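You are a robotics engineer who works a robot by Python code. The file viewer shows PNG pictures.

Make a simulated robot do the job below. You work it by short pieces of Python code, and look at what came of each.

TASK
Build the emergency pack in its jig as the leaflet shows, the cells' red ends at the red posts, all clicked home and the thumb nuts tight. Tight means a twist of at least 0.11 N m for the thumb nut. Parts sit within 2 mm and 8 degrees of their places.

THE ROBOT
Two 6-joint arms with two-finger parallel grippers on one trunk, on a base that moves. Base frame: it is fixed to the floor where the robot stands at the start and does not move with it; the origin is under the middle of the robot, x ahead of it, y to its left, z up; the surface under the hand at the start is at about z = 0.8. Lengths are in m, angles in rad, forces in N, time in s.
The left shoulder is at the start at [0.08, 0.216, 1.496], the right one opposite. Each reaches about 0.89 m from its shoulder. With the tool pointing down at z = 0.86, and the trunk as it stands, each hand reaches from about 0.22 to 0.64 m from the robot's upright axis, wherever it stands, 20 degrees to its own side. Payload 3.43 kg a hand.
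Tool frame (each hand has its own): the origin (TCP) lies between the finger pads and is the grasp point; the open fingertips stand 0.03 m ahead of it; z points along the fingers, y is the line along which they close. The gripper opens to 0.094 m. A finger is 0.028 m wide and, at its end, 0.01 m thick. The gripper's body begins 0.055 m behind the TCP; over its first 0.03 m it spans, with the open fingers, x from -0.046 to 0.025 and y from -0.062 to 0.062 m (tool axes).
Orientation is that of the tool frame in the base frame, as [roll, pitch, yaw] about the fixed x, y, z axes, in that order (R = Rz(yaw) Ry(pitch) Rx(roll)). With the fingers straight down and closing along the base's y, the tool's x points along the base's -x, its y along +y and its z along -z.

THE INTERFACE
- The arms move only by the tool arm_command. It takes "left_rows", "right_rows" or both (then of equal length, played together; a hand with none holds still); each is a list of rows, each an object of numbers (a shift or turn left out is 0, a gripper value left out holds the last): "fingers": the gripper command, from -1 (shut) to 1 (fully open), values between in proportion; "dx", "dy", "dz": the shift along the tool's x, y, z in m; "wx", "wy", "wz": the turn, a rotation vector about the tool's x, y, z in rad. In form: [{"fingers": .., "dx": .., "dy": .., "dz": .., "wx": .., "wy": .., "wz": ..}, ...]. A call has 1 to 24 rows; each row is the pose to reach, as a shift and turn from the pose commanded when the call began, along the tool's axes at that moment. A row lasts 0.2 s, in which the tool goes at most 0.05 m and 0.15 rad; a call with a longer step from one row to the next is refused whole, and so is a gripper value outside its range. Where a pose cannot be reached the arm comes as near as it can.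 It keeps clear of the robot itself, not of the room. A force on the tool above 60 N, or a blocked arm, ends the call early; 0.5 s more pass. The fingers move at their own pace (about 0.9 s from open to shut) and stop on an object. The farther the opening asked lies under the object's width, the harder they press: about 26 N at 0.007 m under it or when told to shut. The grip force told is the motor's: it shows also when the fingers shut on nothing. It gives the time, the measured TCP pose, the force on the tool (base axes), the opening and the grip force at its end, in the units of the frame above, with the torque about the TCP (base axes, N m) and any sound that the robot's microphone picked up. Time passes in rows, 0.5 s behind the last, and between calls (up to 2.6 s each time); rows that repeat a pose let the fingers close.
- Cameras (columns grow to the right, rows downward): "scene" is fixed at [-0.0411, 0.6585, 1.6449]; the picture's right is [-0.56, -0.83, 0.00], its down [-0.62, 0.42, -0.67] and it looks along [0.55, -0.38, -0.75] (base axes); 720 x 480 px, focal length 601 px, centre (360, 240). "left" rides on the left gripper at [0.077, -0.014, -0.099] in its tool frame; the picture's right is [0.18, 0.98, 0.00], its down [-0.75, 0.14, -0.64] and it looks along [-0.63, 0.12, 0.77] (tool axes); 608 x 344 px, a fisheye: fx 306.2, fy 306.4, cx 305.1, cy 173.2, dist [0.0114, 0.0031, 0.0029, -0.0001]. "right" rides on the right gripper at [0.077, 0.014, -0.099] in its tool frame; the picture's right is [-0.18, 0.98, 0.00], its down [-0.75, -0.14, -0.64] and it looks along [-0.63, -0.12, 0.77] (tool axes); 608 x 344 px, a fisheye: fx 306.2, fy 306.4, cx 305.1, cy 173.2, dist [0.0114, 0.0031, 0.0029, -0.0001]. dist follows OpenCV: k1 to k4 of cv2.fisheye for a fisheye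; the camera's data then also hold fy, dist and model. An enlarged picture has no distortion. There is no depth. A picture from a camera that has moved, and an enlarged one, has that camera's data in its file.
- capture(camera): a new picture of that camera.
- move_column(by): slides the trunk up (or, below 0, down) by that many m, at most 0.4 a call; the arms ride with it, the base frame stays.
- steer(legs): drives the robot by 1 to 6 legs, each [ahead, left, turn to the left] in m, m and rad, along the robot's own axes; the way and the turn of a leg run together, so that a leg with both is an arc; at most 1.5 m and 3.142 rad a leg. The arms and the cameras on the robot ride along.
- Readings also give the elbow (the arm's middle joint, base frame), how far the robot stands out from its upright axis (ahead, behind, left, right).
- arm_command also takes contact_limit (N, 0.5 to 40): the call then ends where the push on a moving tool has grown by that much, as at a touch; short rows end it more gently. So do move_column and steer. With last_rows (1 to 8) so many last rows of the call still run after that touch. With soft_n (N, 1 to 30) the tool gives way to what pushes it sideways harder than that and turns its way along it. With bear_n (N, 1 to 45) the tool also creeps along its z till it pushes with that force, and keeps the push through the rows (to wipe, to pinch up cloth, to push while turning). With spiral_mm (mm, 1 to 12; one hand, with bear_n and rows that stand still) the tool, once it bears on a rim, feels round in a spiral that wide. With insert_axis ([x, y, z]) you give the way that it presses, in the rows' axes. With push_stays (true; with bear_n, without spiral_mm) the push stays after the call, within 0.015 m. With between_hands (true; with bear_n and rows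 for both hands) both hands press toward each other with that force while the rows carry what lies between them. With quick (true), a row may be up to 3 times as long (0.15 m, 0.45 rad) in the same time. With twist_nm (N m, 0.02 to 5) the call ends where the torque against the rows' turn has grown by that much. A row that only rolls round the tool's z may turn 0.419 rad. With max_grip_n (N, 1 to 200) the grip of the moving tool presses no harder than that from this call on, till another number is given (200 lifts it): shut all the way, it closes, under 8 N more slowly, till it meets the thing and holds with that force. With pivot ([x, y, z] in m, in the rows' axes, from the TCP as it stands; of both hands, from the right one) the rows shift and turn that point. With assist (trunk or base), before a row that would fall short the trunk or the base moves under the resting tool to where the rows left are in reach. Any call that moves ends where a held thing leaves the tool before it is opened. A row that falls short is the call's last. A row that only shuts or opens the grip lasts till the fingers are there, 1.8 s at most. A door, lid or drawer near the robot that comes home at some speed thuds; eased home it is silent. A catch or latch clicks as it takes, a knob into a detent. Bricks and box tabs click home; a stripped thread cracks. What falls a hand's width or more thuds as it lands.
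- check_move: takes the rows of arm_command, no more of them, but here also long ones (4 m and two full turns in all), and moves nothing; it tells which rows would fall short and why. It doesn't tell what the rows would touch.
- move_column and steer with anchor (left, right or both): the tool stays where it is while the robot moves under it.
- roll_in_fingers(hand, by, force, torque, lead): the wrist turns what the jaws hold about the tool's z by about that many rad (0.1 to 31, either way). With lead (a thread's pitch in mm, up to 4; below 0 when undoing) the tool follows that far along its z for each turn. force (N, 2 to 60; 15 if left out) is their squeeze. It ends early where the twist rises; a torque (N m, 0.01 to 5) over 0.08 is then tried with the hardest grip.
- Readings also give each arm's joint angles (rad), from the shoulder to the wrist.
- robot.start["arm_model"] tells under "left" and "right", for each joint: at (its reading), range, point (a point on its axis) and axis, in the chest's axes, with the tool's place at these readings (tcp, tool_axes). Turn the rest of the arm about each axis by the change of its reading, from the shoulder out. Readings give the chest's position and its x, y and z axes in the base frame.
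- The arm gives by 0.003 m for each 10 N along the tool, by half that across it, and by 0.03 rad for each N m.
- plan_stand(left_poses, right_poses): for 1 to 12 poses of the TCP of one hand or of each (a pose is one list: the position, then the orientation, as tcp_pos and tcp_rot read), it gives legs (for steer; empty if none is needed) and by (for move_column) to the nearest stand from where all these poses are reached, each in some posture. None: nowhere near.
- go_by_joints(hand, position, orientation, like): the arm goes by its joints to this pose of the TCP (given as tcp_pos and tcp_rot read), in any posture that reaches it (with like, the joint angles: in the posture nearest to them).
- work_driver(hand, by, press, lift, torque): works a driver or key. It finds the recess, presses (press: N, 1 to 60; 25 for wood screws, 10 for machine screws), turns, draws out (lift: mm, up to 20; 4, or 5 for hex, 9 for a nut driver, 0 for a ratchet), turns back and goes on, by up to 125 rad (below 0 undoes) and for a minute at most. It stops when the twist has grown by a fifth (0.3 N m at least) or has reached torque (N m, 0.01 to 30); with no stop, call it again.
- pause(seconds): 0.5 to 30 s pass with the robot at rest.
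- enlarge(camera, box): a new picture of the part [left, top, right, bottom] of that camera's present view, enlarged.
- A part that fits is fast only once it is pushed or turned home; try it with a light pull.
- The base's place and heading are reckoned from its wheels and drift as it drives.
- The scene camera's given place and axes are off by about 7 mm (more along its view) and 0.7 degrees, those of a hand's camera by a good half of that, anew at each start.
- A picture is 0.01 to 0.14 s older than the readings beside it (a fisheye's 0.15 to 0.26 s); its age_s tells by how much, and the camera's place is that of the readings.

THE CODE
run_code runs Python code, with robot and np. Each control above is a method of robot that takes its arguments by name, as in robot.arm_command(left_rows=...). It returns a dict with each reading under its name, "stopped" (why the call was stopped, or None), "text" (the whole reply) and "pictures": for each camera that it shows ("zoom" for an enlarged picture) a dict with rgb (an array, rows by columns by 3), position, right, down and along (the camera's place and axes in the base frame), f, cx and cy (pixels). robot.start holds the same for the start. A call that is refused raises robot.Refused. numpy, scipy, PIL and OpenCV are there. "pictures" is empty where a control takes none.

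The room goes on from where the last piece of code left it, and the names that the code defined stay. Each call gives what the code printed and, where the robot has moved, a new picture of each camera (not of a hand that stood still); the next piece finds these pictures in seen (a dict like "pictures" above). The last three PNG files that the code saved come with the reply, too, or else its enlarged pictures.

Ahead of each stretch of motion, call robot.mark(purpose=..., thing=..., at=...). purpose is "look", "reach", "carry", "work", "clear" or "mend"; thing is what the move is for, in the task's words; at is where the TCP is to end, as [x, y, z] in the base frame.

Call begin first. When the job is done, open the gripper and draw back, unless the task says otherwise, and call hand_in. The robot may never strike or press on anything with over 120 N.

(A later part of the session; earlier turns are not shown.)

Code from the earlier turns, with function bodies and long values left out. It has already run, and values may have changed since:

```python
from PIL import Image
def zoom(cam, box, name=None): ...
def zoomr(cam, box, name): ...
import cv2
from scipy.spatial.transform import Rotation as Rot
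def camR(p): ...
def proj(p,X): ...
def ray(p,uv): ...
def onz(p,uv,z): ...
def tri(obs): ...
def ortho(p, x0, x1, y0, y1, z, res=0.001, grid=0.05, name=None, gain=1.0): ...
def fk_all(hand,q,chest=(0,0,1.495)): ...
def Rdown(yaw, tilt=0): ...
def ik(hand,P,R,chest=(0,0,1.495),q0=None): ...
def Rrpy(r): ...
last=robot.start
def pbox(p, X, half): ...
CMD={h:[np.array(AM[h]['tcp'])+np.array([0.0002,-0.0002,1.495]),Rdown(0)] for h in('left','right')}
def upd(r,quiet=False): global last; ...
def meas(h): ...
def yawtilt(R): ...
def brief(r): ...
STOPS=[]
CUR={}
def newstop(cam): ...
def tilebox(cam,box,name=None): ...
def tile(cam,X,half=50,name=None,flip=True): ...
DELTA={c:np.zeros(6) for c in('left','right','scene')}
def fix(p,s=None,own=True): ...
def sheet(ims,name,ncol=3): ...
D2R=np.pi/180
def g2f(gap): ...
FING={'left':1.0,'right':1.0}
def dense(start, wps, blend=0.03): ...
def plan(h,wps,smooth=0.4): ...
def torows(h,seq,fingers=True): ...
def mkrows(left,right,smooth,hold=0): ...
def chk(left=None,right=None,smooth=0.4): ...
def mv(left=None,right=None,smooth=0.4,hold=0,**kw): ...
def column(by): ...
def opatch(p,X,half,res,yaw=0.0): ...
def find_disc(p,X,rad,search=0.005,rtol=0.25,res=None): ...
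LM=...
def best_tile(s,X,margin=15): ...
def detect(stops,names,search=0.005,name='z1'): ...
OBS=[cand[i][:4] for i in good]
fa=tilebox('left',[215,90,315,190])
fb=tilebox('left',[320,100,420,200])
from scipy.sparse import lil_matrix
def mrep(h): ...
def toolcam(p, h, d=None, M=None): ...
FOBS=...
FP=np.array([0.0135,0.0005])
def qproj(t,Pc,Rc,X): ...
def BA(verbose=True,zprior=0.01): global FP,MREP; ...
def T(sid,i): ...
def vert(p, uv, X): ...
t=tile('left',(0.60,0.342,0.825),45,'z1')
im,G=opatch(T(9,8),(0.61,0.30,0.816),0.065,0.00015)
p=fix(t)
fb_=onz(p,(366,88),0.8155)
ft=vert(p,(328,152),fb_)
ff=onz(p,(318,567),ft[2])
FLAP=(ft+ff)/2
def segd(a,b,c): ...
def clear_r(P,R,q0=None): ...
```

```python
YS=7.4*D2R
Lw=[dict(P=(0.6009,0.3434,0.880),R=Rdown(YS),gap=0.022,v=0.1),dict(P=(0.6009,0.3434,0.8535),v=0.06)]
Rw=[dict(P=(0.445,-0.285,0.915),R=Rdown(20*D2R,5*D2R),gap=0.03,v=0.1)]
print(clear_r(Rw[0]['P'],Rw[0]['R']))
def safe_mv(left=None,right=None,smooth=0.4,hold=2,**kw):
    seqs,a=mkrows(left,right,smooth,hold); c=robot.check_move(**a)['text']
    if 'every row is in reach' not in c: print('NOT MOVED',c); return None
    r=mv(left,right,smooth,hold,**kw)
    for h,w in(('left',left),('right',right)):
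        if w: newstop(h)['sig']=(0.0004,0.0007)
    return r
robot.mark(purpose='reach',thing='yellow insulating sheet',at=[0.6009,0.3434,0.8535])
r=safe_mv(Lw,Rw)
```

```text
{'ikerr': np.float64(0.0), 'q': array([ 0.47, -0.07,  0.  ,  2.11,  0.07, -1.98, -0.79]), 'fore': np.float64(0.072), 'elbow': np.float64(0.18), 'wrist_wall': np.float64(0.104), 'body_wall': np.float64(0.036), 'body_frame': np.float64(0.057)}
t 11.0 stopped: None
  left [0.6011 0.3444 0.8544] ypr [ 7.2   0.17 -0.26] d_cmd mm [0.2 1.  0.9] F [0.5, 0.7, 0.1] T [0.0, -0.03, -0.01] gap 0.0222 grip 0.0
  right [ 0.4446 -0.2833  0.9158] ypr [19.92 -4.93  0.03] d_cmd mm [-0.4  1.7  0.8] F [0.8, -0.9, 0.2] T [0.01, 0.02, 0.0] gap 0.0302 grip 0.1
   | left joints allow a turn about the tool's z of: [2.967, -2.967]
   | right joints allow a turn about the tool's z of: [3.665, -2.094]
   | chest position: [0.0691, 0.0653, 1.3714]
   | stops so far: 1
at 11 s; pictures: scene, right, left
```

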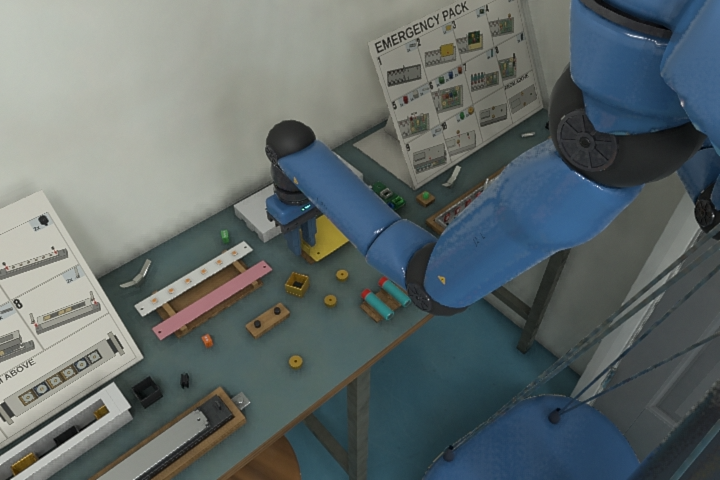

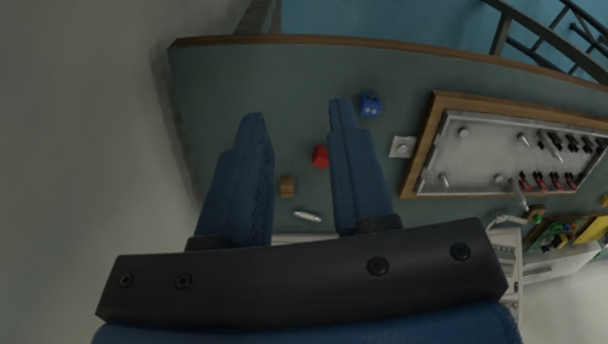

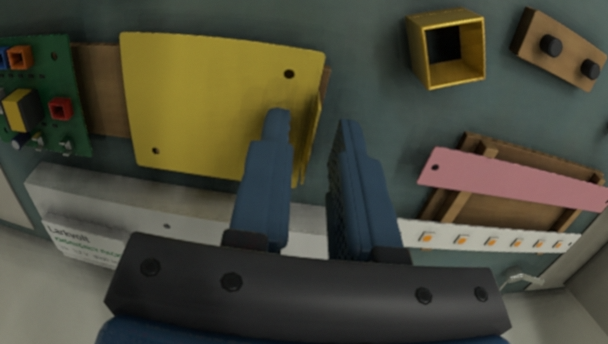

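```python
for n in ('shN','shF','covN','pink','led2','led5','pcbN'): tile('left',LM[n][0])
f1=tilebox('left',[265,90,375,200],'z2')
cand=detect([CUR['left']],list(LM),0.004)
for i,c in enumerate(cand): print(i,c[0],c[1],c[4], np.round((c[4]-LM[c[0]][0])*1000,1))
ra=tilebox('right',[420,105,540,205]); rb=tilebox('right',[210,85,310,185]); rc=tilebox('right',[300,75,400,175])
sheet([ra['rgb'],rb['rgb'],rc['rgb']],'z3')
```

```text
0 shN 11 [0.5745 0.3253 0.8158] [-0.7  0.5  0. ]
1 shF 11 [0.6388 0.2634 0.8159] [-0.8  0.4  0. ]
2 covN 11 [0.6934 0.2737 0.8253] [-1.   0.4  0. ]
3 covF 11 [0.7618 0.2856 0.825 ] [0.2 3.6 0. ]
4 pink 11 [0.6    0.4203 0.8168] [-0.7 -0.   0. ]
5 white2 11 [0.6372 0.638  0.8209] [ 0.8 -2.7  0. ]
6 led2 11 [0.6516 0.4821 0.8197] [-1.1 -0.7  0. ]
7 led3 11 [0.6475 0.5137 0.8197] [-1.  -0.7  0. ]
8 led4 11 [0.6434 0.5451 0.8197] [-0.9 -0.9  0. ]
9 led5 11 [0.6394 0.5767 0.8197] [-0.9 -1.   0. ]
10 led6 11 [0.6327 0.6012 0.8228] [-1.3 -3.7  0. ]
11 led1 11 [0.6524 0.4474 0.8229] [-1.4 -3.6  0. ]
at 11 s; pictures: z2.png, z1.png, z3.png
```

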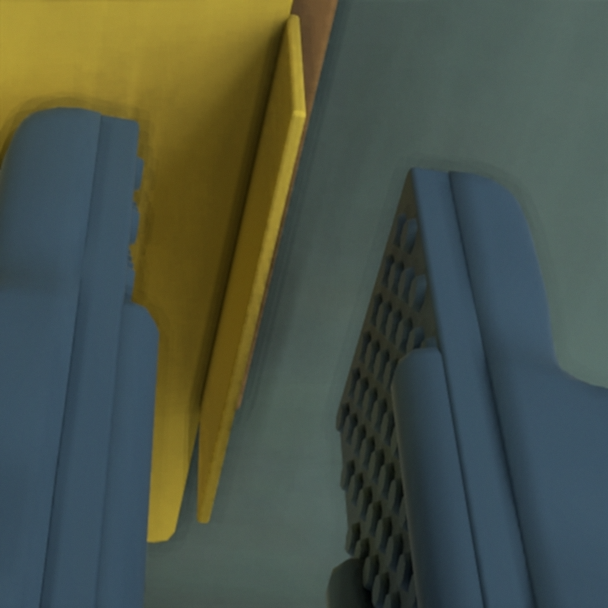

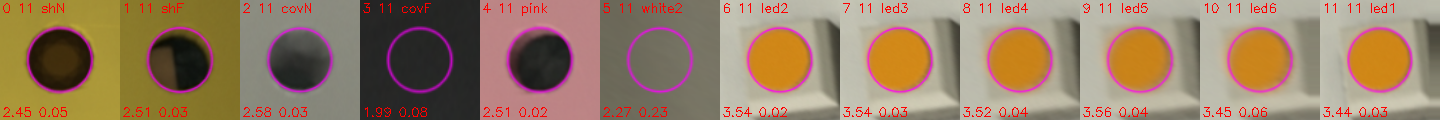

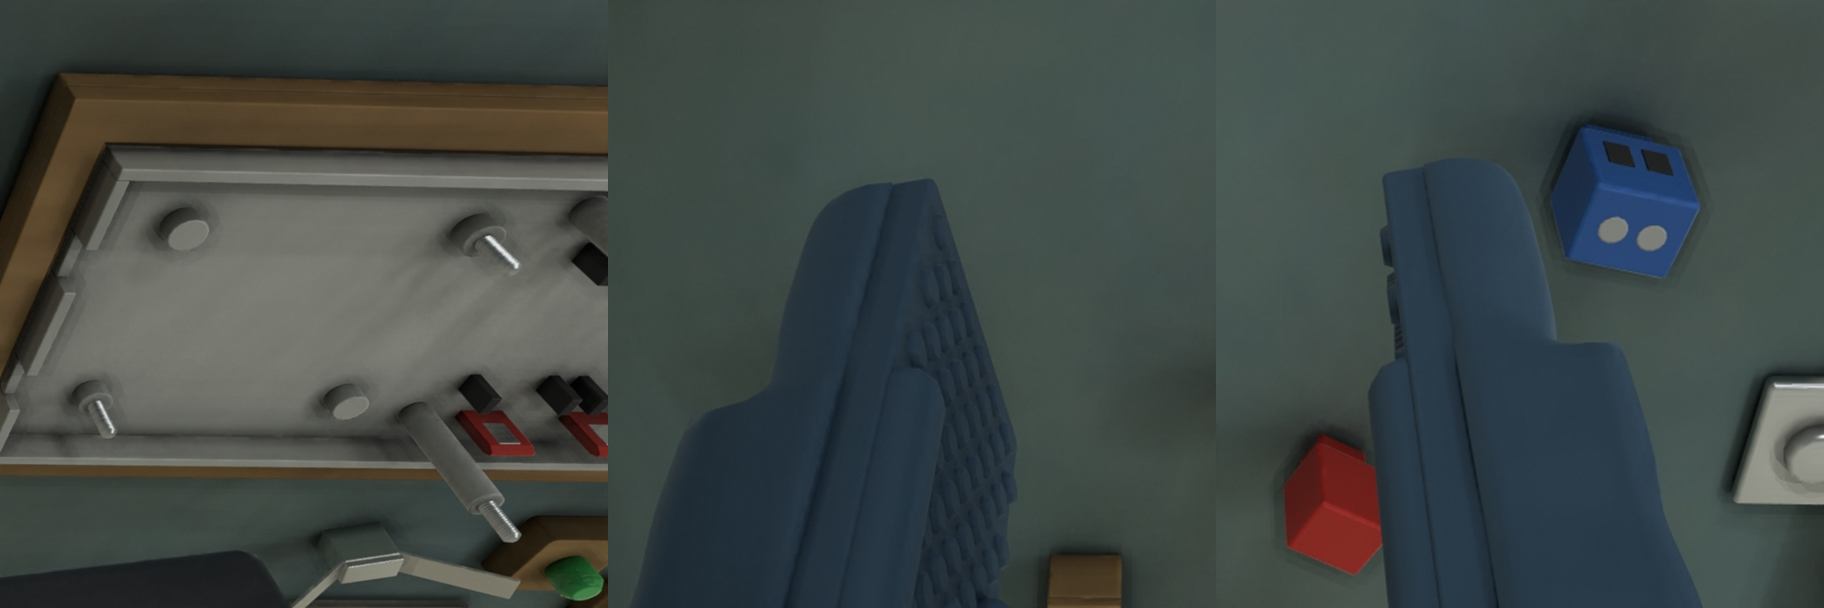

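```python
OBS+=[cand[i][:4] for i in (0,1,2,4,6,7,8,9,10,11)]
FOBS+=[('left',f1,(138,122),0.0222,1,-1),('left',f1,(412,169),0.0222,1,1),('left',f1,(337,423),0.0222,-1,1),
       ('right',rb,(325,180),0.0302,1,-1),('right',rb,(408,447),0.0302,-1,-1),('right',rc,(168,175),0.0302,1,1),
       ('right',STOPS[10]['tiles'][0],(558,166),0.0938,1,1),('right',STOPS[10]['tiles'][0],(556,388),0.0938,-1,1)]
LM['soR']=[np.array([0.4778,-0.1378,0.8168]),0.004]; LM['soL']=[np.array([0.5238,-0.0621,0.8166]),0.004]
X,e=tri([(T(4,2),(1115-608,163)),(fix(rc),(1613-1216,230))]); print(X,e); LM['blu1']=[X,0.0017]
X,e=tri([(T(4,2),(1133-608,172)),(fix(rc),(1652-1216,238))]); print(X,e); LM['blu2']=[X,0.0017]
cand=detect([s for s in STOPS if s['cam']=='right' and s['id']!=7],['soR','soL','blu1','blu2','nutA','shN','shF','pcbN','pcbF','covP','covN','covF','pink','white','led1'],0.003)
for i,c in enumerate(cand): print(i,c[0],c[1],c[4], np.round((c[4]-LM[c[0]][0])*1000,1))
Image.fromarray(STOPS[10]['tiles'][1]['rgb']).save('z2.png')
```

```text
[ 0.4672 -0.2334  0.8296] [array([-3.8,  3.4]), array([ 7.3, -8. ])]
[ 0.4681 -0.2281  0.8288] [array([-3.6,  3.4]), array([ 6.9, -7.9])]
0 pcbF 1 [0.6582 0.1328 0.816 ] [ 1. -1.  0.]
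1 soR 4 [ 0.4784 -0.1375  0.8168] [0.6 0.3 0. ]
2 soL 4 [ 0.5248 -0.0617  0.8166] [1.  0.4 0. ]
3 blu1 4 [ 0.466  -0.233   0.8296] [-1.2  0.4  0. ]
4 blu2 4 [ 0.4668 -0.2277  0.8288] [-1.3  0.3  0. ]
5 nutA 4 [0.5455 0.2304 0.811 ] [3.  0.7 0. ]
6 soR 10 [ 0.478  -0.1374  0.8168] [0.2 0.4 0. ]
7 soL 10 [ 0.524  -0.0616  0.8166] [0.2 0.5 0. ]
8 blu1 10 [ 0.4637 -0.2323  0.8296] [-3.5  1.1  0. ]
9 blu2 10 [ 0.4648 -0.2272  0.8288] [-3.3  0.9  0. ]
10 nutA 10 [0.5403 0.2315 0.811 ] [-2.2  1.8  0. ]
11 soR 12 [ 0.4811 -0.137   0.8168] [3.3 0.8 0. ]
12 soL 12 [ 0.5273 -0.061   0.8166] [3.5 1.1 0. ]
13 blu1 12 [ 0.4684 -0.2339  0.8296] [ 1.2 -0.5  0. ]
14 blu2 12 [ 0.4693 -0.2286  0.8288] [ 1.2 -0.5  0. ]
at 11 s; pictures: z1.png, z2.png
```

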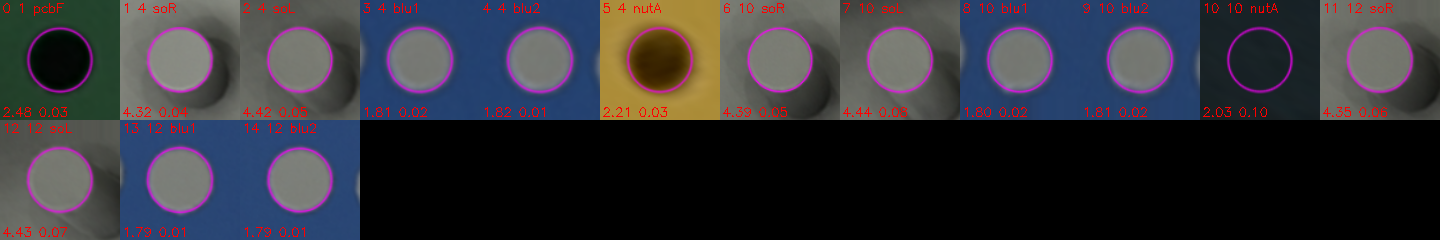

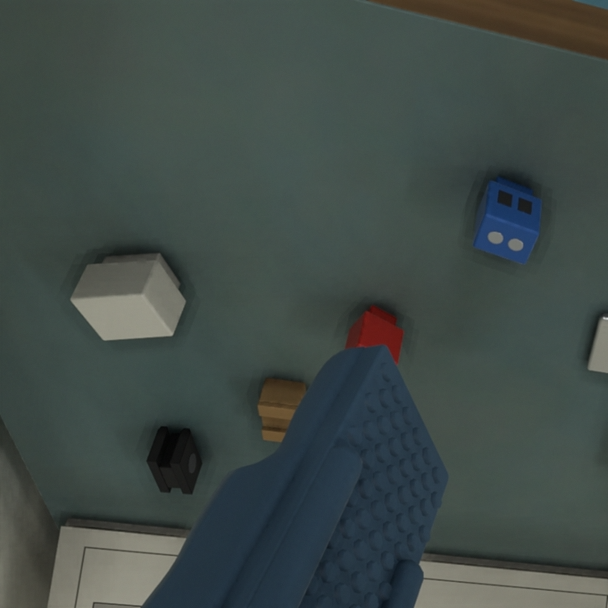

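```python
OBS+=[c[:4] for i,c in enumerate(cand) if i!=10]
FOBS+=[('right',STOPS[10]['tiles'][1],(385,345),0.0938,1,-1),('right',STOPS[10]['tiles'][1],(448,475),0.0938,-1,-1)]
# far corners are picked less well
LM['soR'][1]=LM['soL'][1]=0.0044
BA(2)
def tcp_of(s):
    # TCP pose as the calibrated camera tells it
    h=s['cam']; c=fix(s['raw'],s); m=toolcam({},h); R=camR(c)@camR(m).T
    return c['position']-R@m['position'],R
for h in('left','right'):
    P,R=tcp_of(CUR[h]); print(h,P,yawtilt(R),'cmd',CMD[h][0])
p=fix(f1); fb_=onz(p,(293,16),LM['shN'][0][2]); ft=vert(p,(299,113),fb_); ff=onz(p,(204,521),ft[2]); print(fb_,ft,ff)
P,R=tcp_of(CUR['left']); print([np.round(R.T@(x-P)*1000,1) for x in(fb_,ft,ff)])
```

```text
left delta [-2.29 -6.32  1.81  4.7  -2.09  1.42] sd [0.58 0.63 0.73 4.14 3.73 2.58]
right delta [ 2.66 -3.92  1.31 -2.67 -0.19 -4.2 ] sd [0.47 0.6  0.6  3.98 2.79 2.23]
scene delta [0. 0. 0. 0. 0. 0.] sd [ 7.5  7.5  7.5 12.5 12.5 12.5]
finger [13.9592  0.8799]
left cam in tool [ 80.3099 -17.0769 -94.8023]
right cam in tool [ 77.9622  17.156  -96.6203]
stop 0 left [-0.93  1.16  0.33  0.03 -0.16 -1.57]
stop 1 right [ 0.23  0.38  0.08 -0.14  0.07  0.1 ]
stop 3 left [ 0.17 -0.25  2.32 -0.62 -1.56  1.62]
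stop 4 right [-0.32  2.17 -1.2   0.13  1.37 -1.47]
stop 9 left [ 0.22 -0.26 -0.02  0.15 -0.04  0.28]
stop 10 right [-0.05  0.67  0.35 -0.45 -0.07 -0.2 ]
stop 11 left [-0.13  0.17 -0.1  -0.1   0.16 -0.17]
stop 12 right [-0.15 -0.62 -0.18  0.34 -0.12  0.21]
blu1 [ 471.   -228.94  817.28] [1.39 0.68 1.88]
blu2 [ 471.41 -223.69  817.2 ] [1.38 0.71 1.87]
covF [760.97 282.42 824.06] [2.02 0.77 1.61]
covN [693.75 273.78 824.72] [1.4  0.68 1.38]
covP [717.44 353.14 824.83] [1.95 0.56 2.12]
led1 [656.94 451.53 818.44] [1.2  0.98 1.35]
led2 [652.86 483.18 818.44] [1.13 1.11 1.33]
led3 [648.8  514.88 818.43] [1.14 1.3  1.37]
led4 [644.77 546.6  818.39] [1.18 1.53 1.44]
led5 [640.69 578.33 818.39] [1.21 1.77 1.5 ]
led6 [636.67 610.19 818.32] [1.3  2.21 1.65]
nutA [542.1  230.51 810.44] [0.62 0.88 2.29]
nutC [477.99 360.25 810.99] [3.31 2.48 9.99]
pcbF [656.61 134.29 814.83] [1.77 2.13 3.57]
pcbN [591.79 196.77 815.99] [2.59 4.19 9.99]
pink [600.55 420.61 816.21] [0.76 0.66 1.24]
pink2 [573.99 625.6  816.22] [ 3.43 15.01  9.88]
shF [638.96 263.62 815.72] [1.06 0.7  1.43]
shN [574.78 325.42 816.01] [0.64 0.36 1.35]
soL [526.92 -55.55 809.86] [1.86 2.16 2.05]
soR [ 479.9  -133.16  810.49] [1.4  1.4  1.88]
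white [659.77 428.34 816.4 ] [1.53 0.87 1.8 ]
rms 0.15253922955061464 big: [('finger', 'left', array([-0.9, -5.3])), ('finger', 'left', array([-2.9,  6.8])), ('finger', 'left', array([ 1.5, -4.3])), ('finger', 'right', array([-1.6, -2.6])), ('finger', 'right', array([1.6, 2.8])), ('finger', 'right', array([-0.6, -7.1])), ('finger', 'right', array([1.5, 3.7]))]
left [0.6015 0.3442 0.8529] [ 7.224   0.1329 -0.2524] cmd [0.6009 0.3434 0.8535]
right [ 0.4448 -0.2838  0.9158] [19.9753 -4.8504 -0.0856] cmd [ 0.445 -0.285  0.915]
[0.5789 0.3409 0.816 ] [0.5789 0.3408 0.8336] [0.6214 0.3464 0.8336]
[array([22.8, -0.2, 36.9]), array([22.8, -0.4, 19.3]), array([-20. ,  -0.1,  19.2])]
at 11 s; pictures: none, as the robot has not moved
```

```python
def grip(h,gap,n=1,**kw):
    f=-1.0 if gap<=0 else g2f(gap)
    r=robot.arm_command(**{h+'_rows':[dict(fingers=f)]*n},**kw); FING[h]=f
    return upd(r)
r=grip('left',0)
robot.mark(purpose='carry',thing='yellow insulating sheet',at=[0.4975,-0.045,0.848])
if r['left_finger_gap']<0.004:
    r=safe_mv([dict(P=(0.6009,0.3434,0.895),v=0.1),dict(P=(0.585,0.25,0.905)),dict(P=(0.53,-0.03,0.905))])
```

```text
t 11.8 stopped: None
  left [0.6014 0.3444 0.8549] ypr [ 7.2   0.17 -0.26] d_cmd mm [0.5 1.  1.4] F [-0.5, -0.7, 0.5] T [-0.01, 0.0, 0.01] gap 0.0002 grip 25.2
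  right [ 0.4444 -0.2833  0.9157] ypr [19.92 -4.93  0.03] d_cmd mm [-0.6  1.7  0.7] F [0.4, 0.6, -0.3] T [0.01, -0.02, 0.01] gap 0.0302 grip 0.1
   | left joints allow a turn about the tool's z of: [2.967, -2.967]
   | chest position: [0.069, 0.0653, 1.3714]
   | stops so far: 1
t 15.1 stopped: None
  left [ 0.5305 -0.0289  0.9063] ypr [ 7.25 -0.11 -0.03] d_cmd mm [0.5 1.1 1.3] F [-0.7, 0.8, 0.2] T [0.0, 0.0, 0.03] gap 0.0001 grip 25.7
  right [ 0.444  -0.2851  0.9144] ypr [19.92 -4.93  0.03] d_cmd mm [-1.  -0.1 -0.6] F [0.3, -0.5, 0.3] T [0.03, 0.0, 0.02] gap 0.0302 grip 0.0
   | left joints allow a turn about the tool's z of: [3.665, -2.094]
   | chest position: [0.0691, 0.0654, 1.3714]
   | stops so far: 1
at 15 s; pictures: scene, left
```

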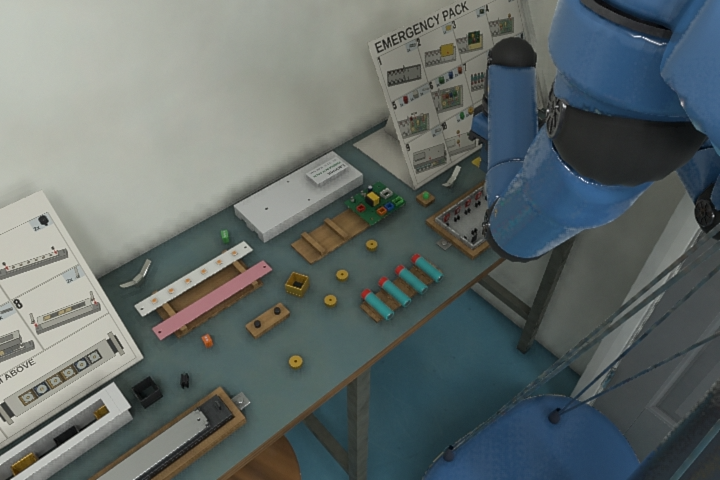

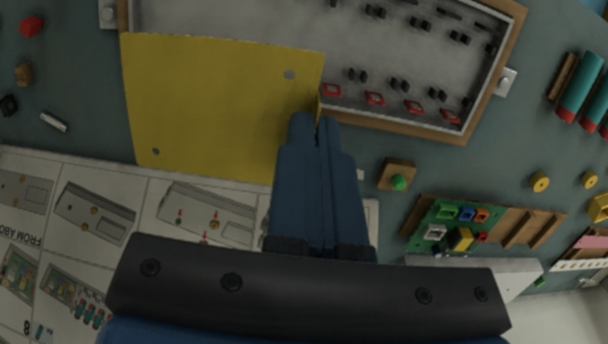

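```python
newstop('right')['sig']=(0.0004,0.0007)
la=tilebox('left',[230,0,370,20]); lb=tilebox('left',[130,0,260,20]); lc=tilebox('left',[240,25,340,125]); ld=tilebox('left',[105,100,205,200])
le=tilebox('left',[310,0,530,150]); lf=tilebox('left',[400,150,520,270]); tilebox('left',[500,130,608,230]); tilebox('left',[0,0,130,140])
sheet([la['rgb'],lb['rgb'],lc['rgb'],ld['rgb'],le['rgb'],lf['rgb']],'z1')
ra=tilebox('right',[420,105,560,245]); rb=tilebox('right',[420,110,520,210]); rc=tilebox('right',[480,110,580,210])
sheet([ra['rgb'],rb['rgb'],rc['rgb']],'z2')
```

```text
at 15 s; pictures: z1.png, z2.png
```

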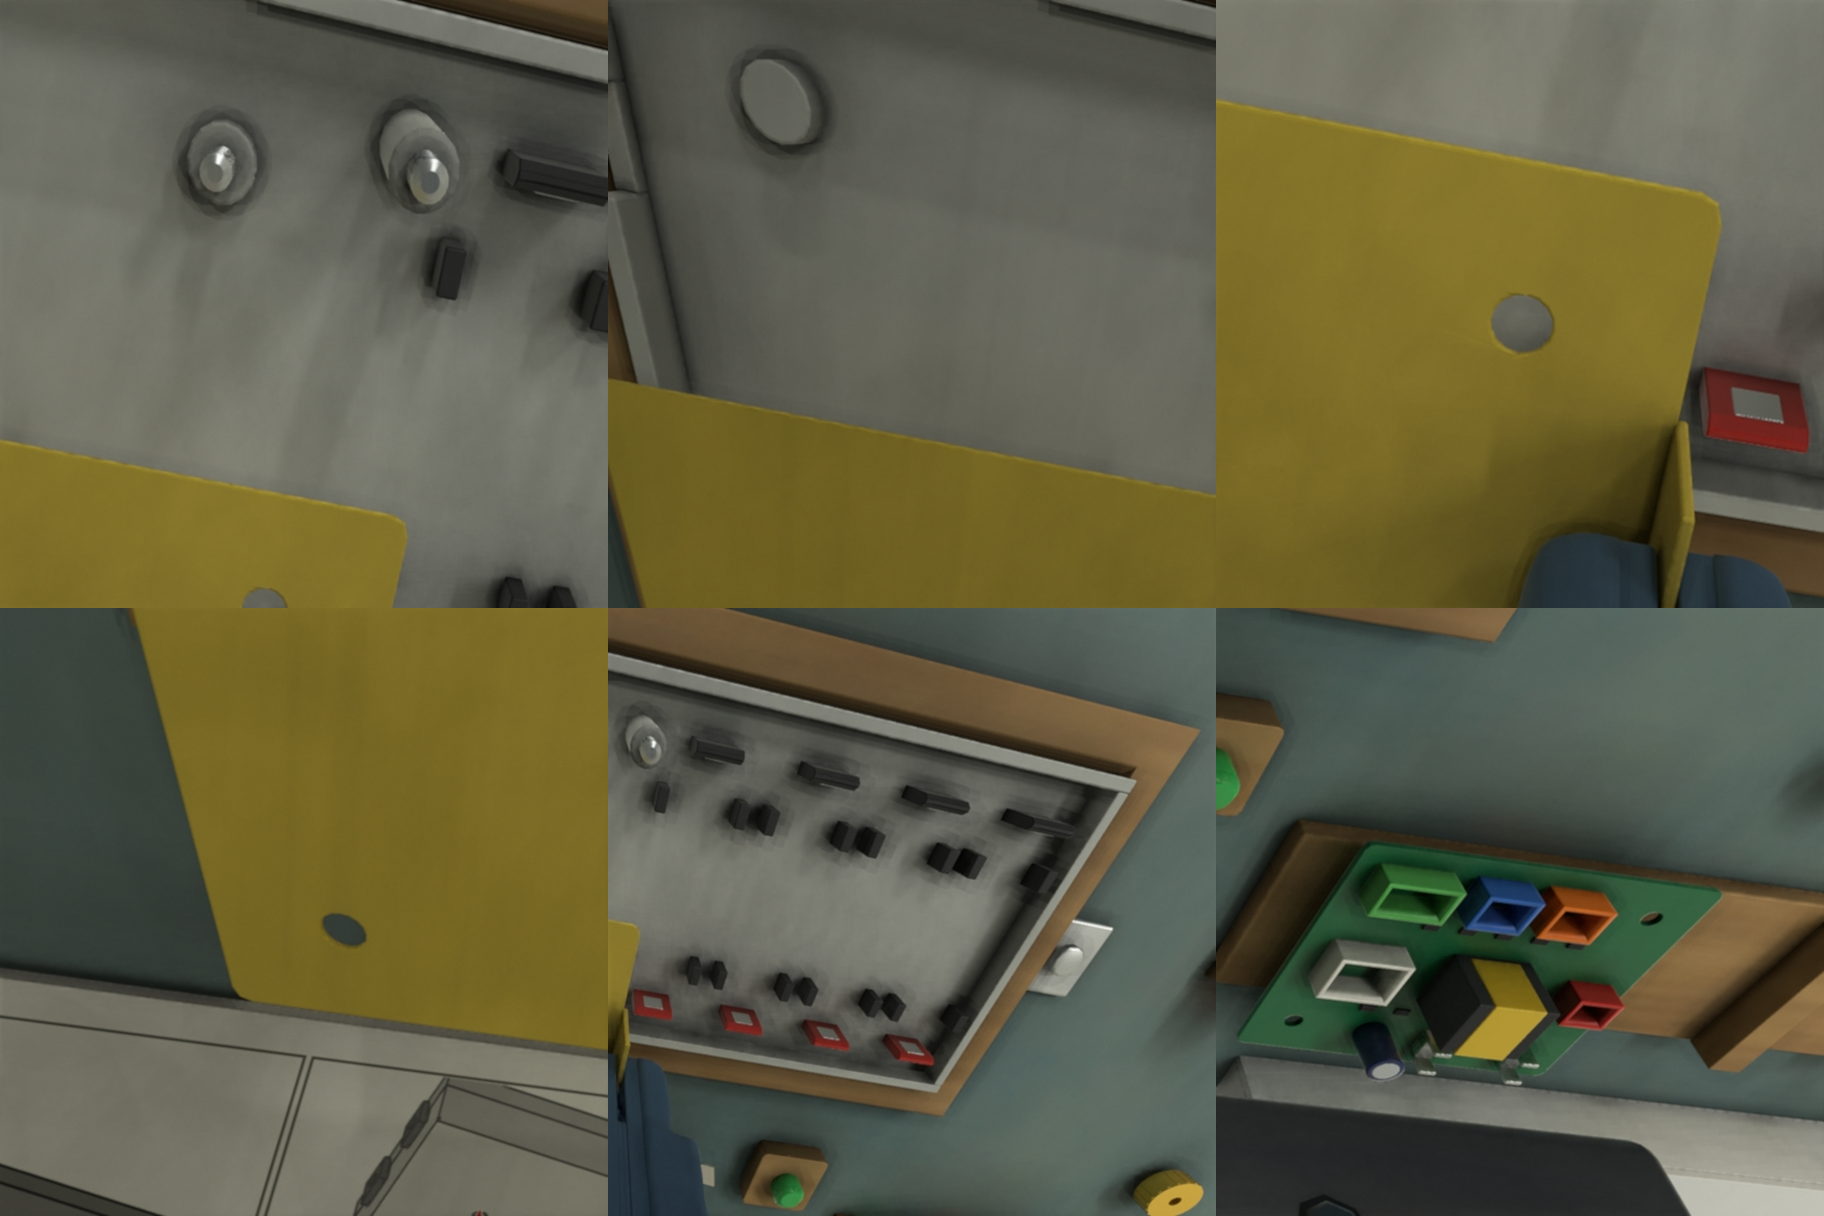

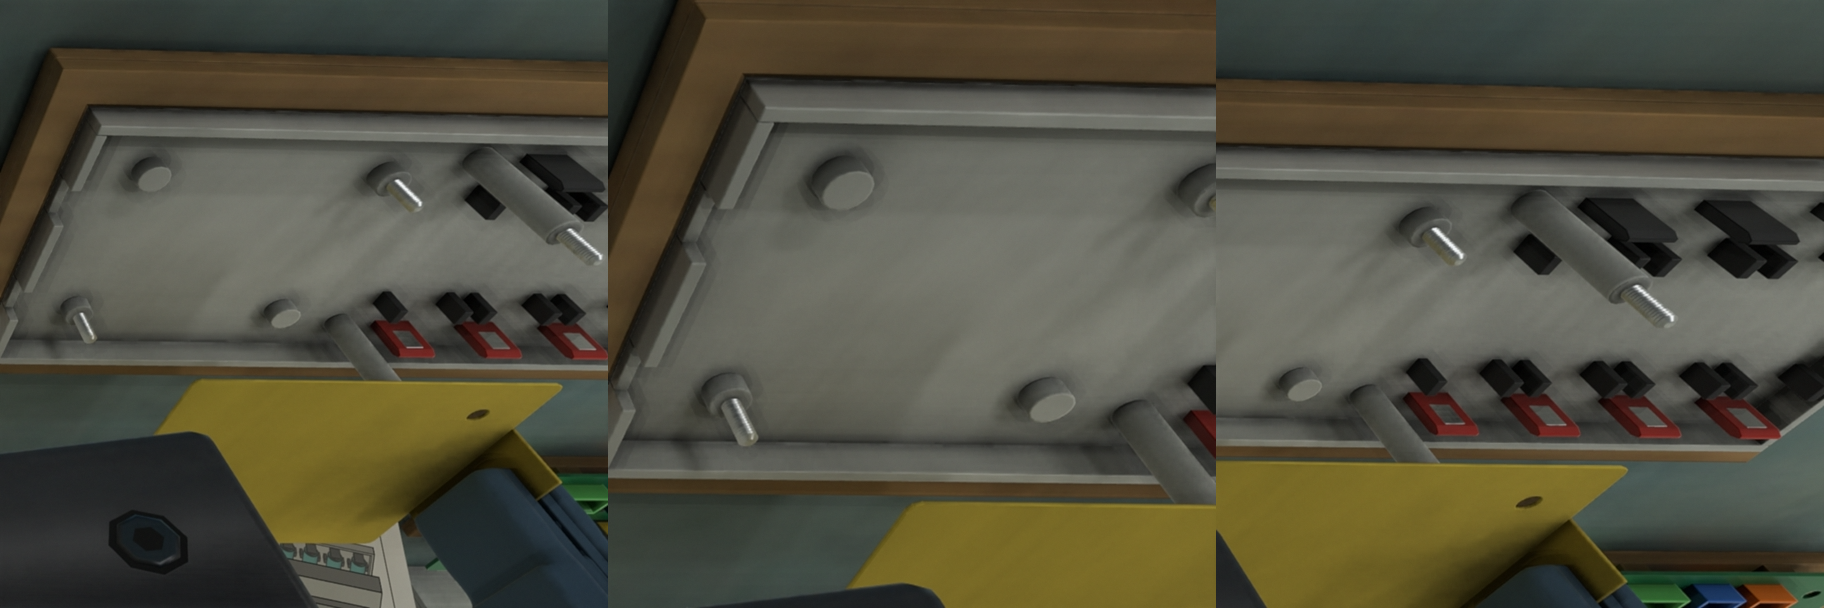

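```python
sl,sr=CUR['left'],CUR['right']
def addlm(n,obs,rad=0.001,sg=1.5):
    X,e=tri([(fix(t),uv) for t,uv in obs]); print(n,X,e); LM[n]=[X,rad]
    for t,uv in obs: OBS.append((n,t['stop'],t,np.array(uv,float),sg))
addlm('studN',[(la,(216,171)),(rc,(242,259))])
addlm('pilN',[(la,(428,181)),(rc,(452,320))])
addlm('studF',[(rb,(141,440)),(STOPS[4]['tiles'][1],(202,426)),(STOPS[10]['tiles'][0],(219,484))])
X,e=tri([(fix(lc),(307,323)),(fix(rc),(313,502))]); print(X,e); LM['h1']=[X,0.0025]
cand=detect([sl,sr],['soR','soL','h1','pcbN','pcbF','nutA','nutB'],0.004)
for i,c in enumerate(cand): print(i,c[0],c[1],c[4], np.round((c[4]-LM[c[0]][0])*1000,1))
```

```text
studN [ 0.4693 -0.0659  0.8223] [array([ 3.2, -5.2]), array([-2.8,  2.1])]
pilN [ 0.4604 -0.0427  0.8497] [array([ 5.6, -7.9]), array([-4.8,  2.7])]
studF [ 0.5357 -0.1257  0.8205] [array([-1. ,  2.6]), array([ 0.3, -1.3]), array([ 0.7, -0.7])]
[ 0.5041 -0.0478  0.8659] [array([ 5. , -7.3]), array([-2.5,  2.4])]
0 soR 13 [ 0.4793 -0.1368  0.8105] [-0.6 -3.6  0. ]
1 soL 13 [ 0.5274 -0.0513  0.8099] [0.5 4.2 0. ]
2 h1 13 [ 0.5049 -0.0481  0.8659] [ 0.8 -0.3  0. ]
3 pcbN 13 [0.5926 0.1953 0.816 ] [ 0.8 -1.5  0. ]
4 pcbF 13 [0.6581 0.1336 0.8148] [ 1.4 -0.6  0. ]
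5 nutA 13 [0.5433 0.2314 0.8104] [1.2 0.9 0. ]
6 nutB 13 [0.5142 0.3153 0.811 ] [-4.7 -1.   0. ]
7 soR 14 [ 0.4787 -0.1336  0.8105] [-1.2 -0.4  0. ]
8 soL 14 [ 0.5256 -0.0563  0.8099] [-1.3 -0.7  0. ]
9 h1 14 [ 0.5034 -0.0479  0.8659] [-0.7 -0.1  0. ]
10 pcbF 14 [0.6603 0.1298 0.8148] [ 3.6 -4.5  0. ]
at 15 s; pictures: z1.png
```

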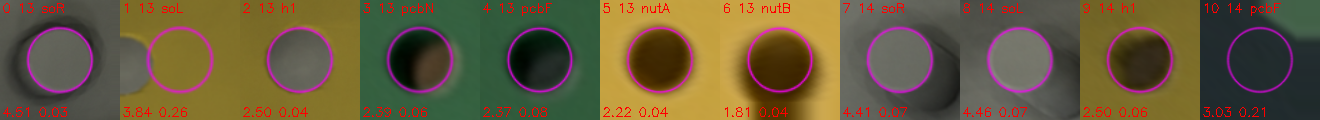

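```python
OBS+=[cand[i][:4] for i in (0,2,3,4,5,7,8,9)]
for s in STOPS[9:]:
    if s['cam']!='scene': s['sig']=(0.0006,0.0008)
BA(2)
for s in STOPS[9:]:
    if s['cam']!='scene':
        P,R=tcp_of(s); print(s['id'],s['cam'],P,yawtilt(R),'-cmd',np.round((P-s['cmd'][0])*1000,1),'-read',np.round((P-s['P'])*1000,1))
```

```text
left delta [-2.01 -5.92  1.92  6.82 -2.97  0.92] sd [0.41 0.53 0.71 3.5  2.57 1.67]
right delta [ 2.36 -4.04  1.23 -4.15  0.79 -2.66] sd [0.35 0.48 0.6  3.06 2.03 1.7 ]
scene delta [0. 0. 0. 0. 0. 0.] sd [ 7.5  7.5  7.5 12.5 12.5 12.5]
finger [13.9532  0.8829]
left cam in tool [ 80.0764 -16.8989 -94.9325]
right cam in tool [ 78.1662  16.9706 -96.5873]
stop 0 left [-0.56  1.46  0.15 -0.12  0.01 -1.67]
stop 1 right [-0.49  0.19  0.31 -0.12 -0.22 -0.05]
stop 3 left [ 0.17  0.25  2.22 -0.63 -1.36  1.58]
stop 4 right [-1.19  0.84 -0.47 -0.17  2.33 -1.03]
stop 9 left [ 0.29 -0.19  0.03  0.06 -0.09  0.25]
stop 10 right [-0.59  0.73  0.41 -0.24 -0.25 -0.28]
stop 11 left [-0.25  0.15 -0.11 -0.06  0.22 -0.22]
stop 12 right [-0.12 -0.98 -0.39  0.31 -0.08  0.26]
stop 13 left [ 0.55 -0.39 -0.14  0.19  0.08  0.11]
stop 14 right [ 0.08  0.49  0.23 -0.26 -0.02  0.08]
blu1 [ 469.63 -229.65  819.33] [0.88 0.48 1.23]
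blu2 [ 470.03 -224.45  819.27] [0.87 0.49 1.21]
covF [761.63 282.38 823.58] [1.88 0.67 1.57]
covN [694.26 273.71 824.34] [1.33 0.65 1.41]
covP [718.14 353.31 824.11] [1.92 0.57 2.11]
h1 [504.12 -47.61 866.59] [0.59 0.59 0.84]
led1 [657.37 451.93 817.82] [1.23 1.05 1.34]
led2 [653.27 483.64 817.79] [1.15 1.18 1.28]
led3 [649.19 515.41 817.75] [1.15 1.38 1.29]
led4 [645.15 547.18 817.68] [1.16 1.61 1.33]
led5 [641.05 578.98 817.64] [1.17 1.85 1.35]
led6 [637.03 610.9  817.53] [1.24 2.3  1.48]
nutA [542.19 230.44 810.78] [0.54 0.49 1.13]
nutC [477.95 360.49 810.99] [3.31 2.51 9.99]
pcbF [657.1  133.76 814.52] [0.62 0.56 1.12]
pcbN [592.23 196.17 815.06] [0.56 0.51 1.1 ]
pilN [460.56 -42.52 850.69] [0.54 0.62 0.9 ]
pink [600.82 420.92 815.74] [0.82 0.76 1.29]
pink2 [573.97 625.28 816.22] [ 3.38 14.94  9.88]
shF [639.32 263.52 815.41] [1.01 0.67 1.49]
shN [574.99 325.49 815.67] [0.68 0.45 1.44]
soL [525.11 -57.95 812.28] [0.98 1.05 1.25]
soR [ 478.21 -135.13  813.24] [0.6  0.49 0.84]
studF [ 533.87 -127.61  823.07] [1.28 0.99 1.41]
studN [469.28 -65.58 823.09] [0.57 0.58 0.93]
white [660.23 428.68 815.76] [1.56 0.93 1.8 ]
rms 0.22298829545909704 big: [('finger', 'left', array([-0.9, -4.9])), ('finger', 'left', array([-2.8,  7. ])), ('finger', 'left', array([ 1.6, -3.9])), ('finger', 'right', array([-0.8, -7.9])), ('finger', 'right', array([1.6, 3.9]))]
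9 left [0.592  0.3914 0.8951] [ 8.0868  0.3327 -0.0314] -cmd [ 0.4 -4.6  1.8] -read [1.  0.1 0.5]
10 right [ 0.4055 -0.2074  0.9346] [ 33.9777 -15.2957   0.3912] -cmd [ 0.5 -5.2 -0.5] -read [ 0.4 -0.9  0.7]
11 left [0.6016 0.3442 0.8529] [ 7.2349  0.1382 -0.266 ] -cmd [ 0.7  0.8 -0.6] -read [ 0.5 -0.2 -1.5]
12 right [ 0.4444 -0.2839  0.9157] [19.9747 -4.8655 -0.097 ] -cmd [-0.6  1.1  0.7] -read [-0.2 -0.6 -0.1]
13 left [ 0.5296 -0.0293  0.9059] [ 7.2175 -0.1173  0.0417] -cmd [-0.4  0.7  0.9] -read [-0.9 -0.4 -0.4]
14 right [ 0.4442 -0.2844  0.9144] [19.9113 -4.8773  0.1088] -cmd [-0.8  0.6 -0.6] -read [ 0.2  0.7 -0. ]
at 15 s; pictures: none, as the robot has not moved
```

```python
P,R=tcp_of(sl)
h1=LM['h1'][0]; g=onz(fix(ld),(344,322),h1[2]); h2,rr,e,im=find_disc(fix(ld),g,0.0025,0.002); print(h2,rr,e)
a,b=h2-h1,LM['studF'][0]-LM['studN'][0]
dy=np.arctan2(b[1],b[0])-np.arctan2(a[1],a[0]); print('len',np.linalg.norm(a[:2]),np.linalg.norm(b[:2]),'dyaw',dy/D2R)
HT=[R.T@(h1-P),R.T@(h2-P)]; print(np.array(HT)*1000)
u=LM['soL'][0]-LM['soR'][0]; print('jig yaw',np.degrees(np.arctan2(u[1],u[0]))-np.degrees(np.arctan2(70,56)),np.degrees(np.arctan2(b[1],b[0]))+np.degrees(np.arctan2(70,56)),np.linalg.norm(u))
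Rz=Rot.from_euler('z',dy).as_matrix()
Pt=(LM['studF'][0]+LM['studN'][0])/2+Rz@(P-(h1+h2)/2); print(Pt)
tgt=CMD['left'][0]+(Pt-P); Rt=Rz@CMD['left'][1]
r=safe_mv([dict(P=(tgt[0],tgt[1],0.897),R=Rt,v=0.08),dict(P=tgt+[0,0,0.004],v=0.05)])
```

```text
[ 0.5687 -0.1102  0.8666] 0.002306381424895326 7.376240041436618e-05
len 0.08990523173836587 0.0895452983218055 dyaw 0.24138646154130203
[[ 27.705  -14.9883  39.26  ]
 [-28.5026 -85.157   39.3239]]
jig yaw 7.375446234471262 7.495091941146612 0.09031894673137525
[ 0.4946 -0.047   0.8624]
t 17.2 stopped: None
  left [ 0.494  -0.0465  0.8651] ypr [7.77 0.   0.03] d_cmd mm [-1.   1.2 -0.4] F [-0.4, 0.1, -0.5] T [-0.02, 0.0, 0.03] gap 0.0001 grip 25.5
  right [ 0.4439 -0.2852  0.9144] ypr [19.92 -4.93  0.03] d_cmd mm [-1.1 -0.2 -0.6] F [0.5, -0.4, 0.4] T [-0.04, 0.0, 0.01] gap 0.0302 grip 0.0
   | left joints allow a turn about the tool's z of: [3.84, -2.094]
   | chest position: [0.069, 0.0653, 1.3714]
   | stops so far: 1
at 17 s; pictures: scene, left
```

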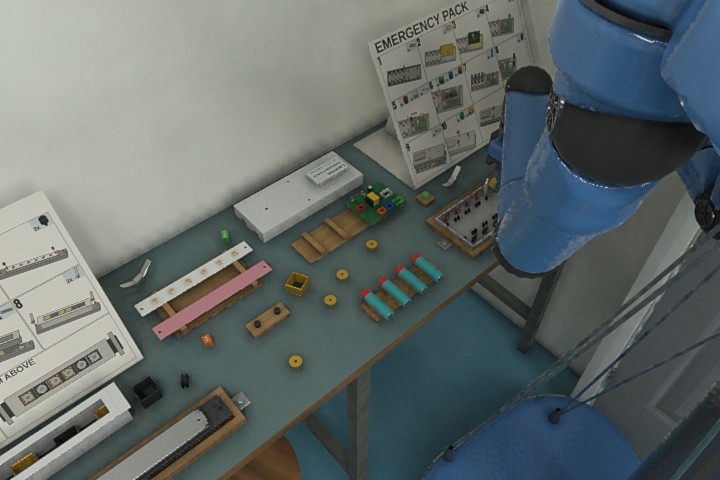

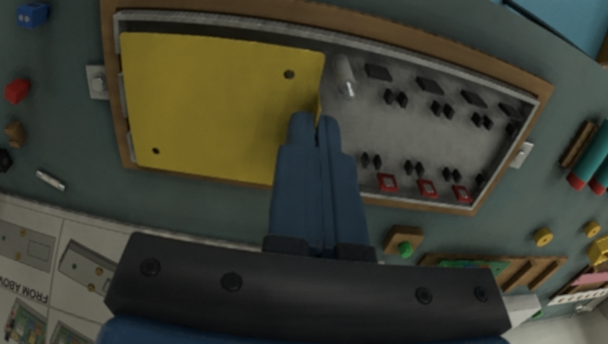

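```python
newstop('right')['sig']=(0.0006,0.0008); CUR['left']['sig']=(0.0006,0.0008)
sl,sr=CUR['left'],CUR['right']
la=tilebox('left',[265,35,365,135]); lb=tilebox('left',[105,100,205,200]); tilebox('left',[0,0,130,110]); tilebox('left',[500,180,608,288]); le=tilebox('left',[350,50,550,230])
ra=tilebox('right',[420,110,520,210]); rb=tilebox('right',[480,110,580,210]); tilebox('right',[330,70,430,170])
def draw(t,pts,col=(255,0,255)):
    im=t['rgb'].copy(); p=fix(t)
    for X in pts:
        u,v=proj(p,X); cv2.drawMarker(im,(int(round(u)),int(round(v))),col,cv2.MARKER_CROSS,12,1)
    return im
pts=[LM[n][0] for n in('studN','studF','pilN')]
sheet([draw(t,pts) for t in(la,lb,ra,rb)],'z2',2)
cand=detect([sl,sr],['blu1','blu2','nutA','nutB'],0.003)
for i,c in enumerate(cand): print(i,c[0],c[1],c[4], np.round((c[4]-LM[c[0]][0])*1000,1))
```

```text
0 nutA 15 [0.5442 0.2328 0.8108] [2.  2.4 0. ]
1 nutB 15 [0.5159 0.3179 0.811 ] [-3.   1.6  0. ]
2 blu1 16 [ 0.4688 -0.2298  0.8193] [-0.9 -0.2  0. ]
3 blu2 16 [ 0.4692 -0.2246  0.8193] [-0.9 -0.2  0. ]
at 17 s; pictures: z2.png, z1.png
```

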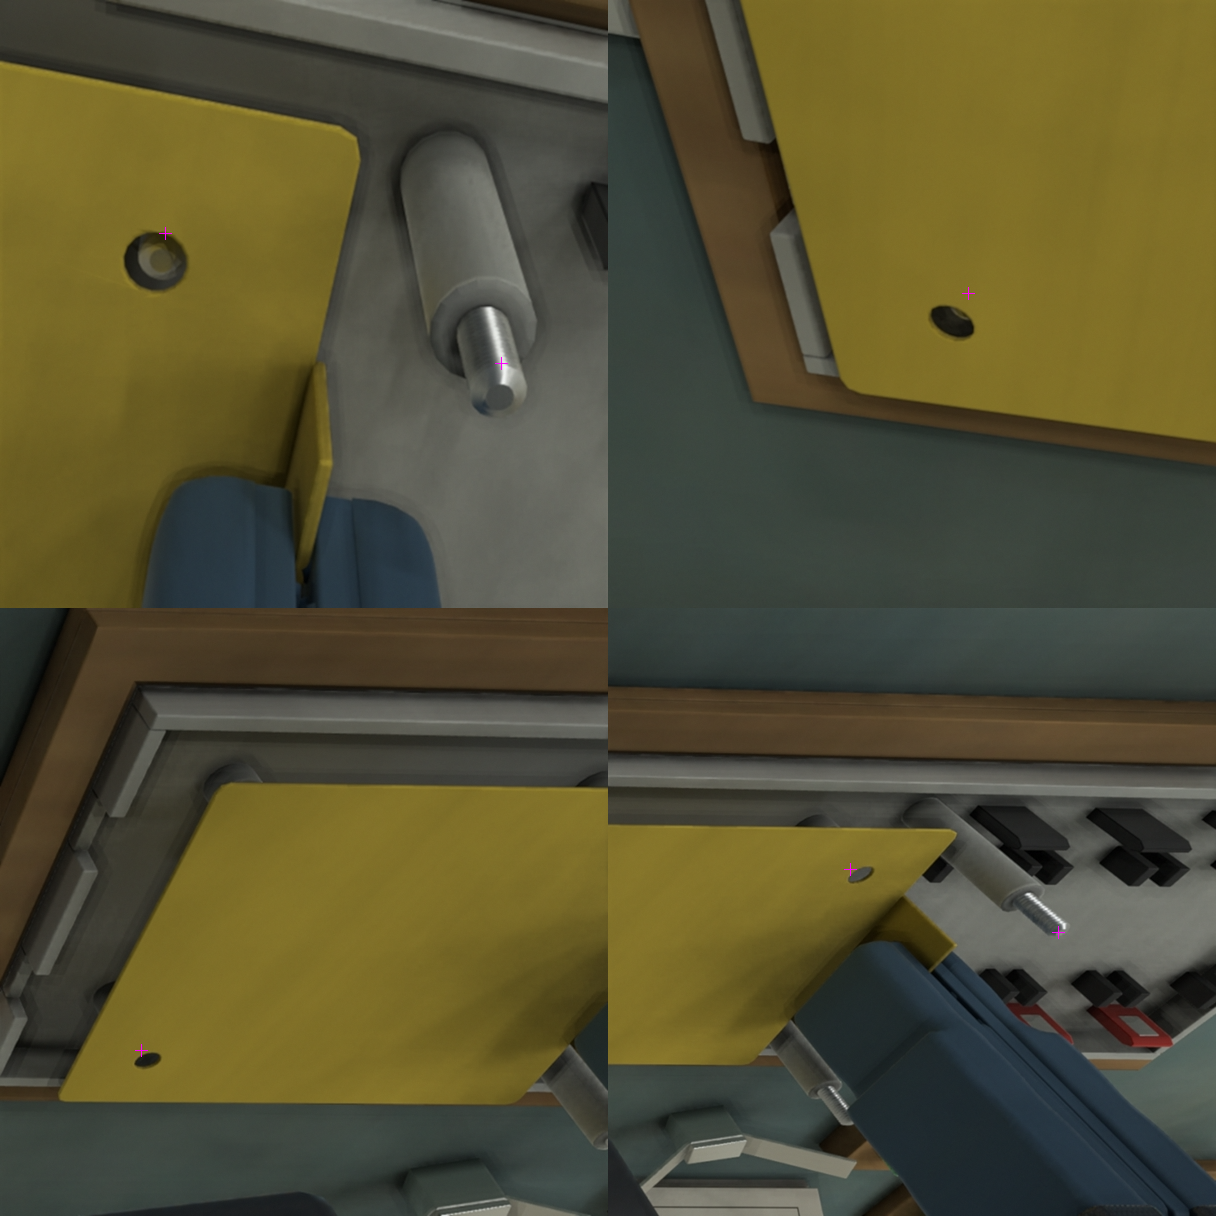

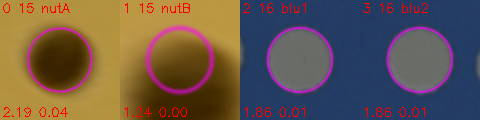

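```python
OBS+=[cand[i][:4] for i in (0,2,3)]
def addobs(n,t,uv,sg=1.5): OBS.append((n,t['stop'],t,np.array(uv,float),sg))
addobs('pilN',la,(501,396)); addobs('studN',la,(161,261)); addobs('pilN',rb,(1061-608,928-608))
for n,o in dict(h1b=[(la,(156,261)),(rb,(861-608,874-608))],h2b=[(lb,(952-608,322)),(ra,(148,1060-608))]).items():
    X,e=tri([(fix(t),uv) for t,uv in o]); LM[n]=[X,0.0025]; print(X,e)
cand=detect([sl,sr],['h1b','h2b'],0.002); OBS+=[c[:4] for c in cand]
BA(1)
print([ (n,np.round(LM[n][0]*1000,2)) for n in('h1b','studN','h2b','studF','pilN')])
print(sl['eps']*1000,sr['eps']*1000)
cand=detect([sl],['blu1','blu2'],0.003,'z2')
for i,c in enumerate(cand): print(i,c[0],c[1],c[4], np.round((c[4]-LM[c[0]][0])*1000,1))
Image.fromarray(sl['tiles'][2]['rgb']).save('z3.png')
```

```text
[ 0.4694 -0.0657  0.8263] [array([  5.8, -12.2]), array([-3. ,  4.1])]
[ 0.5342 -0.1276  0.8269] [array([ 3.2, -8.8]), array([-1. ,  5.3])]
left delta [-1.7  -6.61  1.85  3.96 -3.64  0.26] sd [0.37 0.5  0.7  3.31 2.26 1.54]
right delta [ 2.15 -3.97  1.25 -4.07  1.55 -2.03] sd [0.33 0.46 0.59 2.89 1.95 1.62]
scene delta [0. 0. 0. 0. 0. 0.] sd [ 7.5  7.5  7.5 12.5 12.5 12.5]
finger [13.9594  0.8808]
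left cam in tool [ 80.4525 -16.8614 -94.7142]
right cam in tool [ 78.1341  16.8141 -96.6045]
rms 0.45777650839847045 big: [('finger', 'left', array([-1., -5.])), ('finger', 'left', array([-2.9,  7. ])), ('finger', 'left', array([ 1.5, -4.1])), ('finger', 'right', array([-1.5, -2.5])), ('finger', 'right', array([-0.8, -8.3])), ('finger', 'right', array([1.6, 4. ]))]
[('h1b', array([468.62, -66.25, 827.01])), ('studN', array([469.64, -65.5 , 823.57])), ('h2b', array([ 533.54, -127.93,  826.92])), ('studF', array([ 534.02, -127.45,  823.11])), ('pilN', array([460.78, -42.21, 851.07]))]
[ 0.0418 -1.322  -0.3304  0.1318 -0.3529  0.1205] [ 0.0357  0.5886  0.2829 -0.0585  0.0934 -0.2219]
at 17 s; pictures: z1.png, z3.png
```

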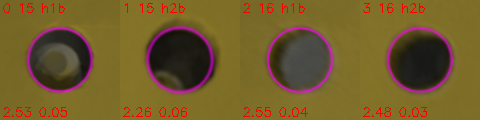

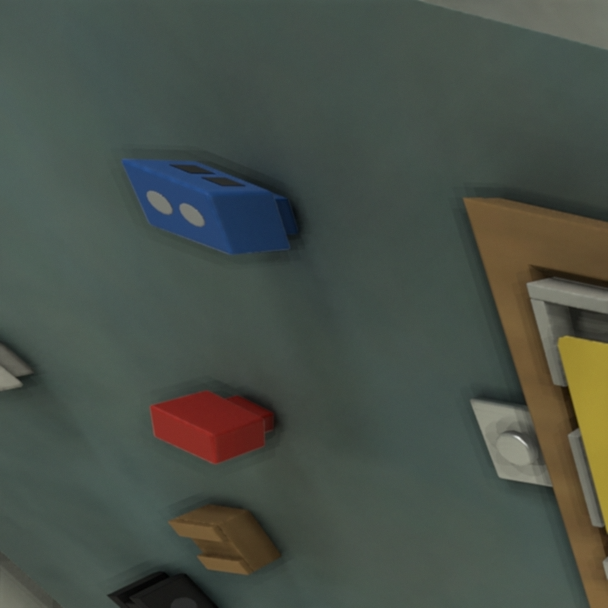

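```python
addobs('blu1',sl['tiles'][2],(159,202)); addobs('blu2',sl['tiles'][2],(192,215))
P0=CMD['left'][0]+[0.00075,0.0006,0]
r=mv([dict(P=P0-[0,0,0.001],v=0.02),dict(P=P0-[0,0,0.0125],v=0.02)],smooth=0.2,hold=2,contact_limit=4)
newstop('left')['sig']=(0.0007,0.0008); newstop('right')['sig']=(0.0007,0.0008)
la=tilebox('left',[265,35,365,135]); lb=tilebox('left',[105,100,205,200]);ra=tilebox('right',[420,110,520,210]); rb=tilebox('right',[480,110,580,210])
sheet([t['rgb'] for t in(la,lb,ra,rb)],'z2',2)
```

```text
t 18.8 stopped: None
  left [ 0.4963 -0.0469  0.8523] ypr [7.65 0.   0.03] d_cmd mm [ 0.6  0.2 -0.7] F [-0.2, -0.4, -0.5] T [0.0, -0.01, -0.03] gap 0.0001 grip 25.5
  right [ 0.4438 -0.2852  0.9144] ypr [19.92 -4.93  0.03] d_cmd mm [-1.2 -0.2 -0.6] F [0.1, -1.0, 0.0] T [0.0, 0.01, -0.01] gap 0.0302 grip 0.0
   | left joints allow a turn about the tool's z of: [3.84, -2.094]
   | chest position: [0.0689, 0.0652, 1.3714]
   | stops so far: 1
at 19 s; pictures: scene, left, z2.png
```

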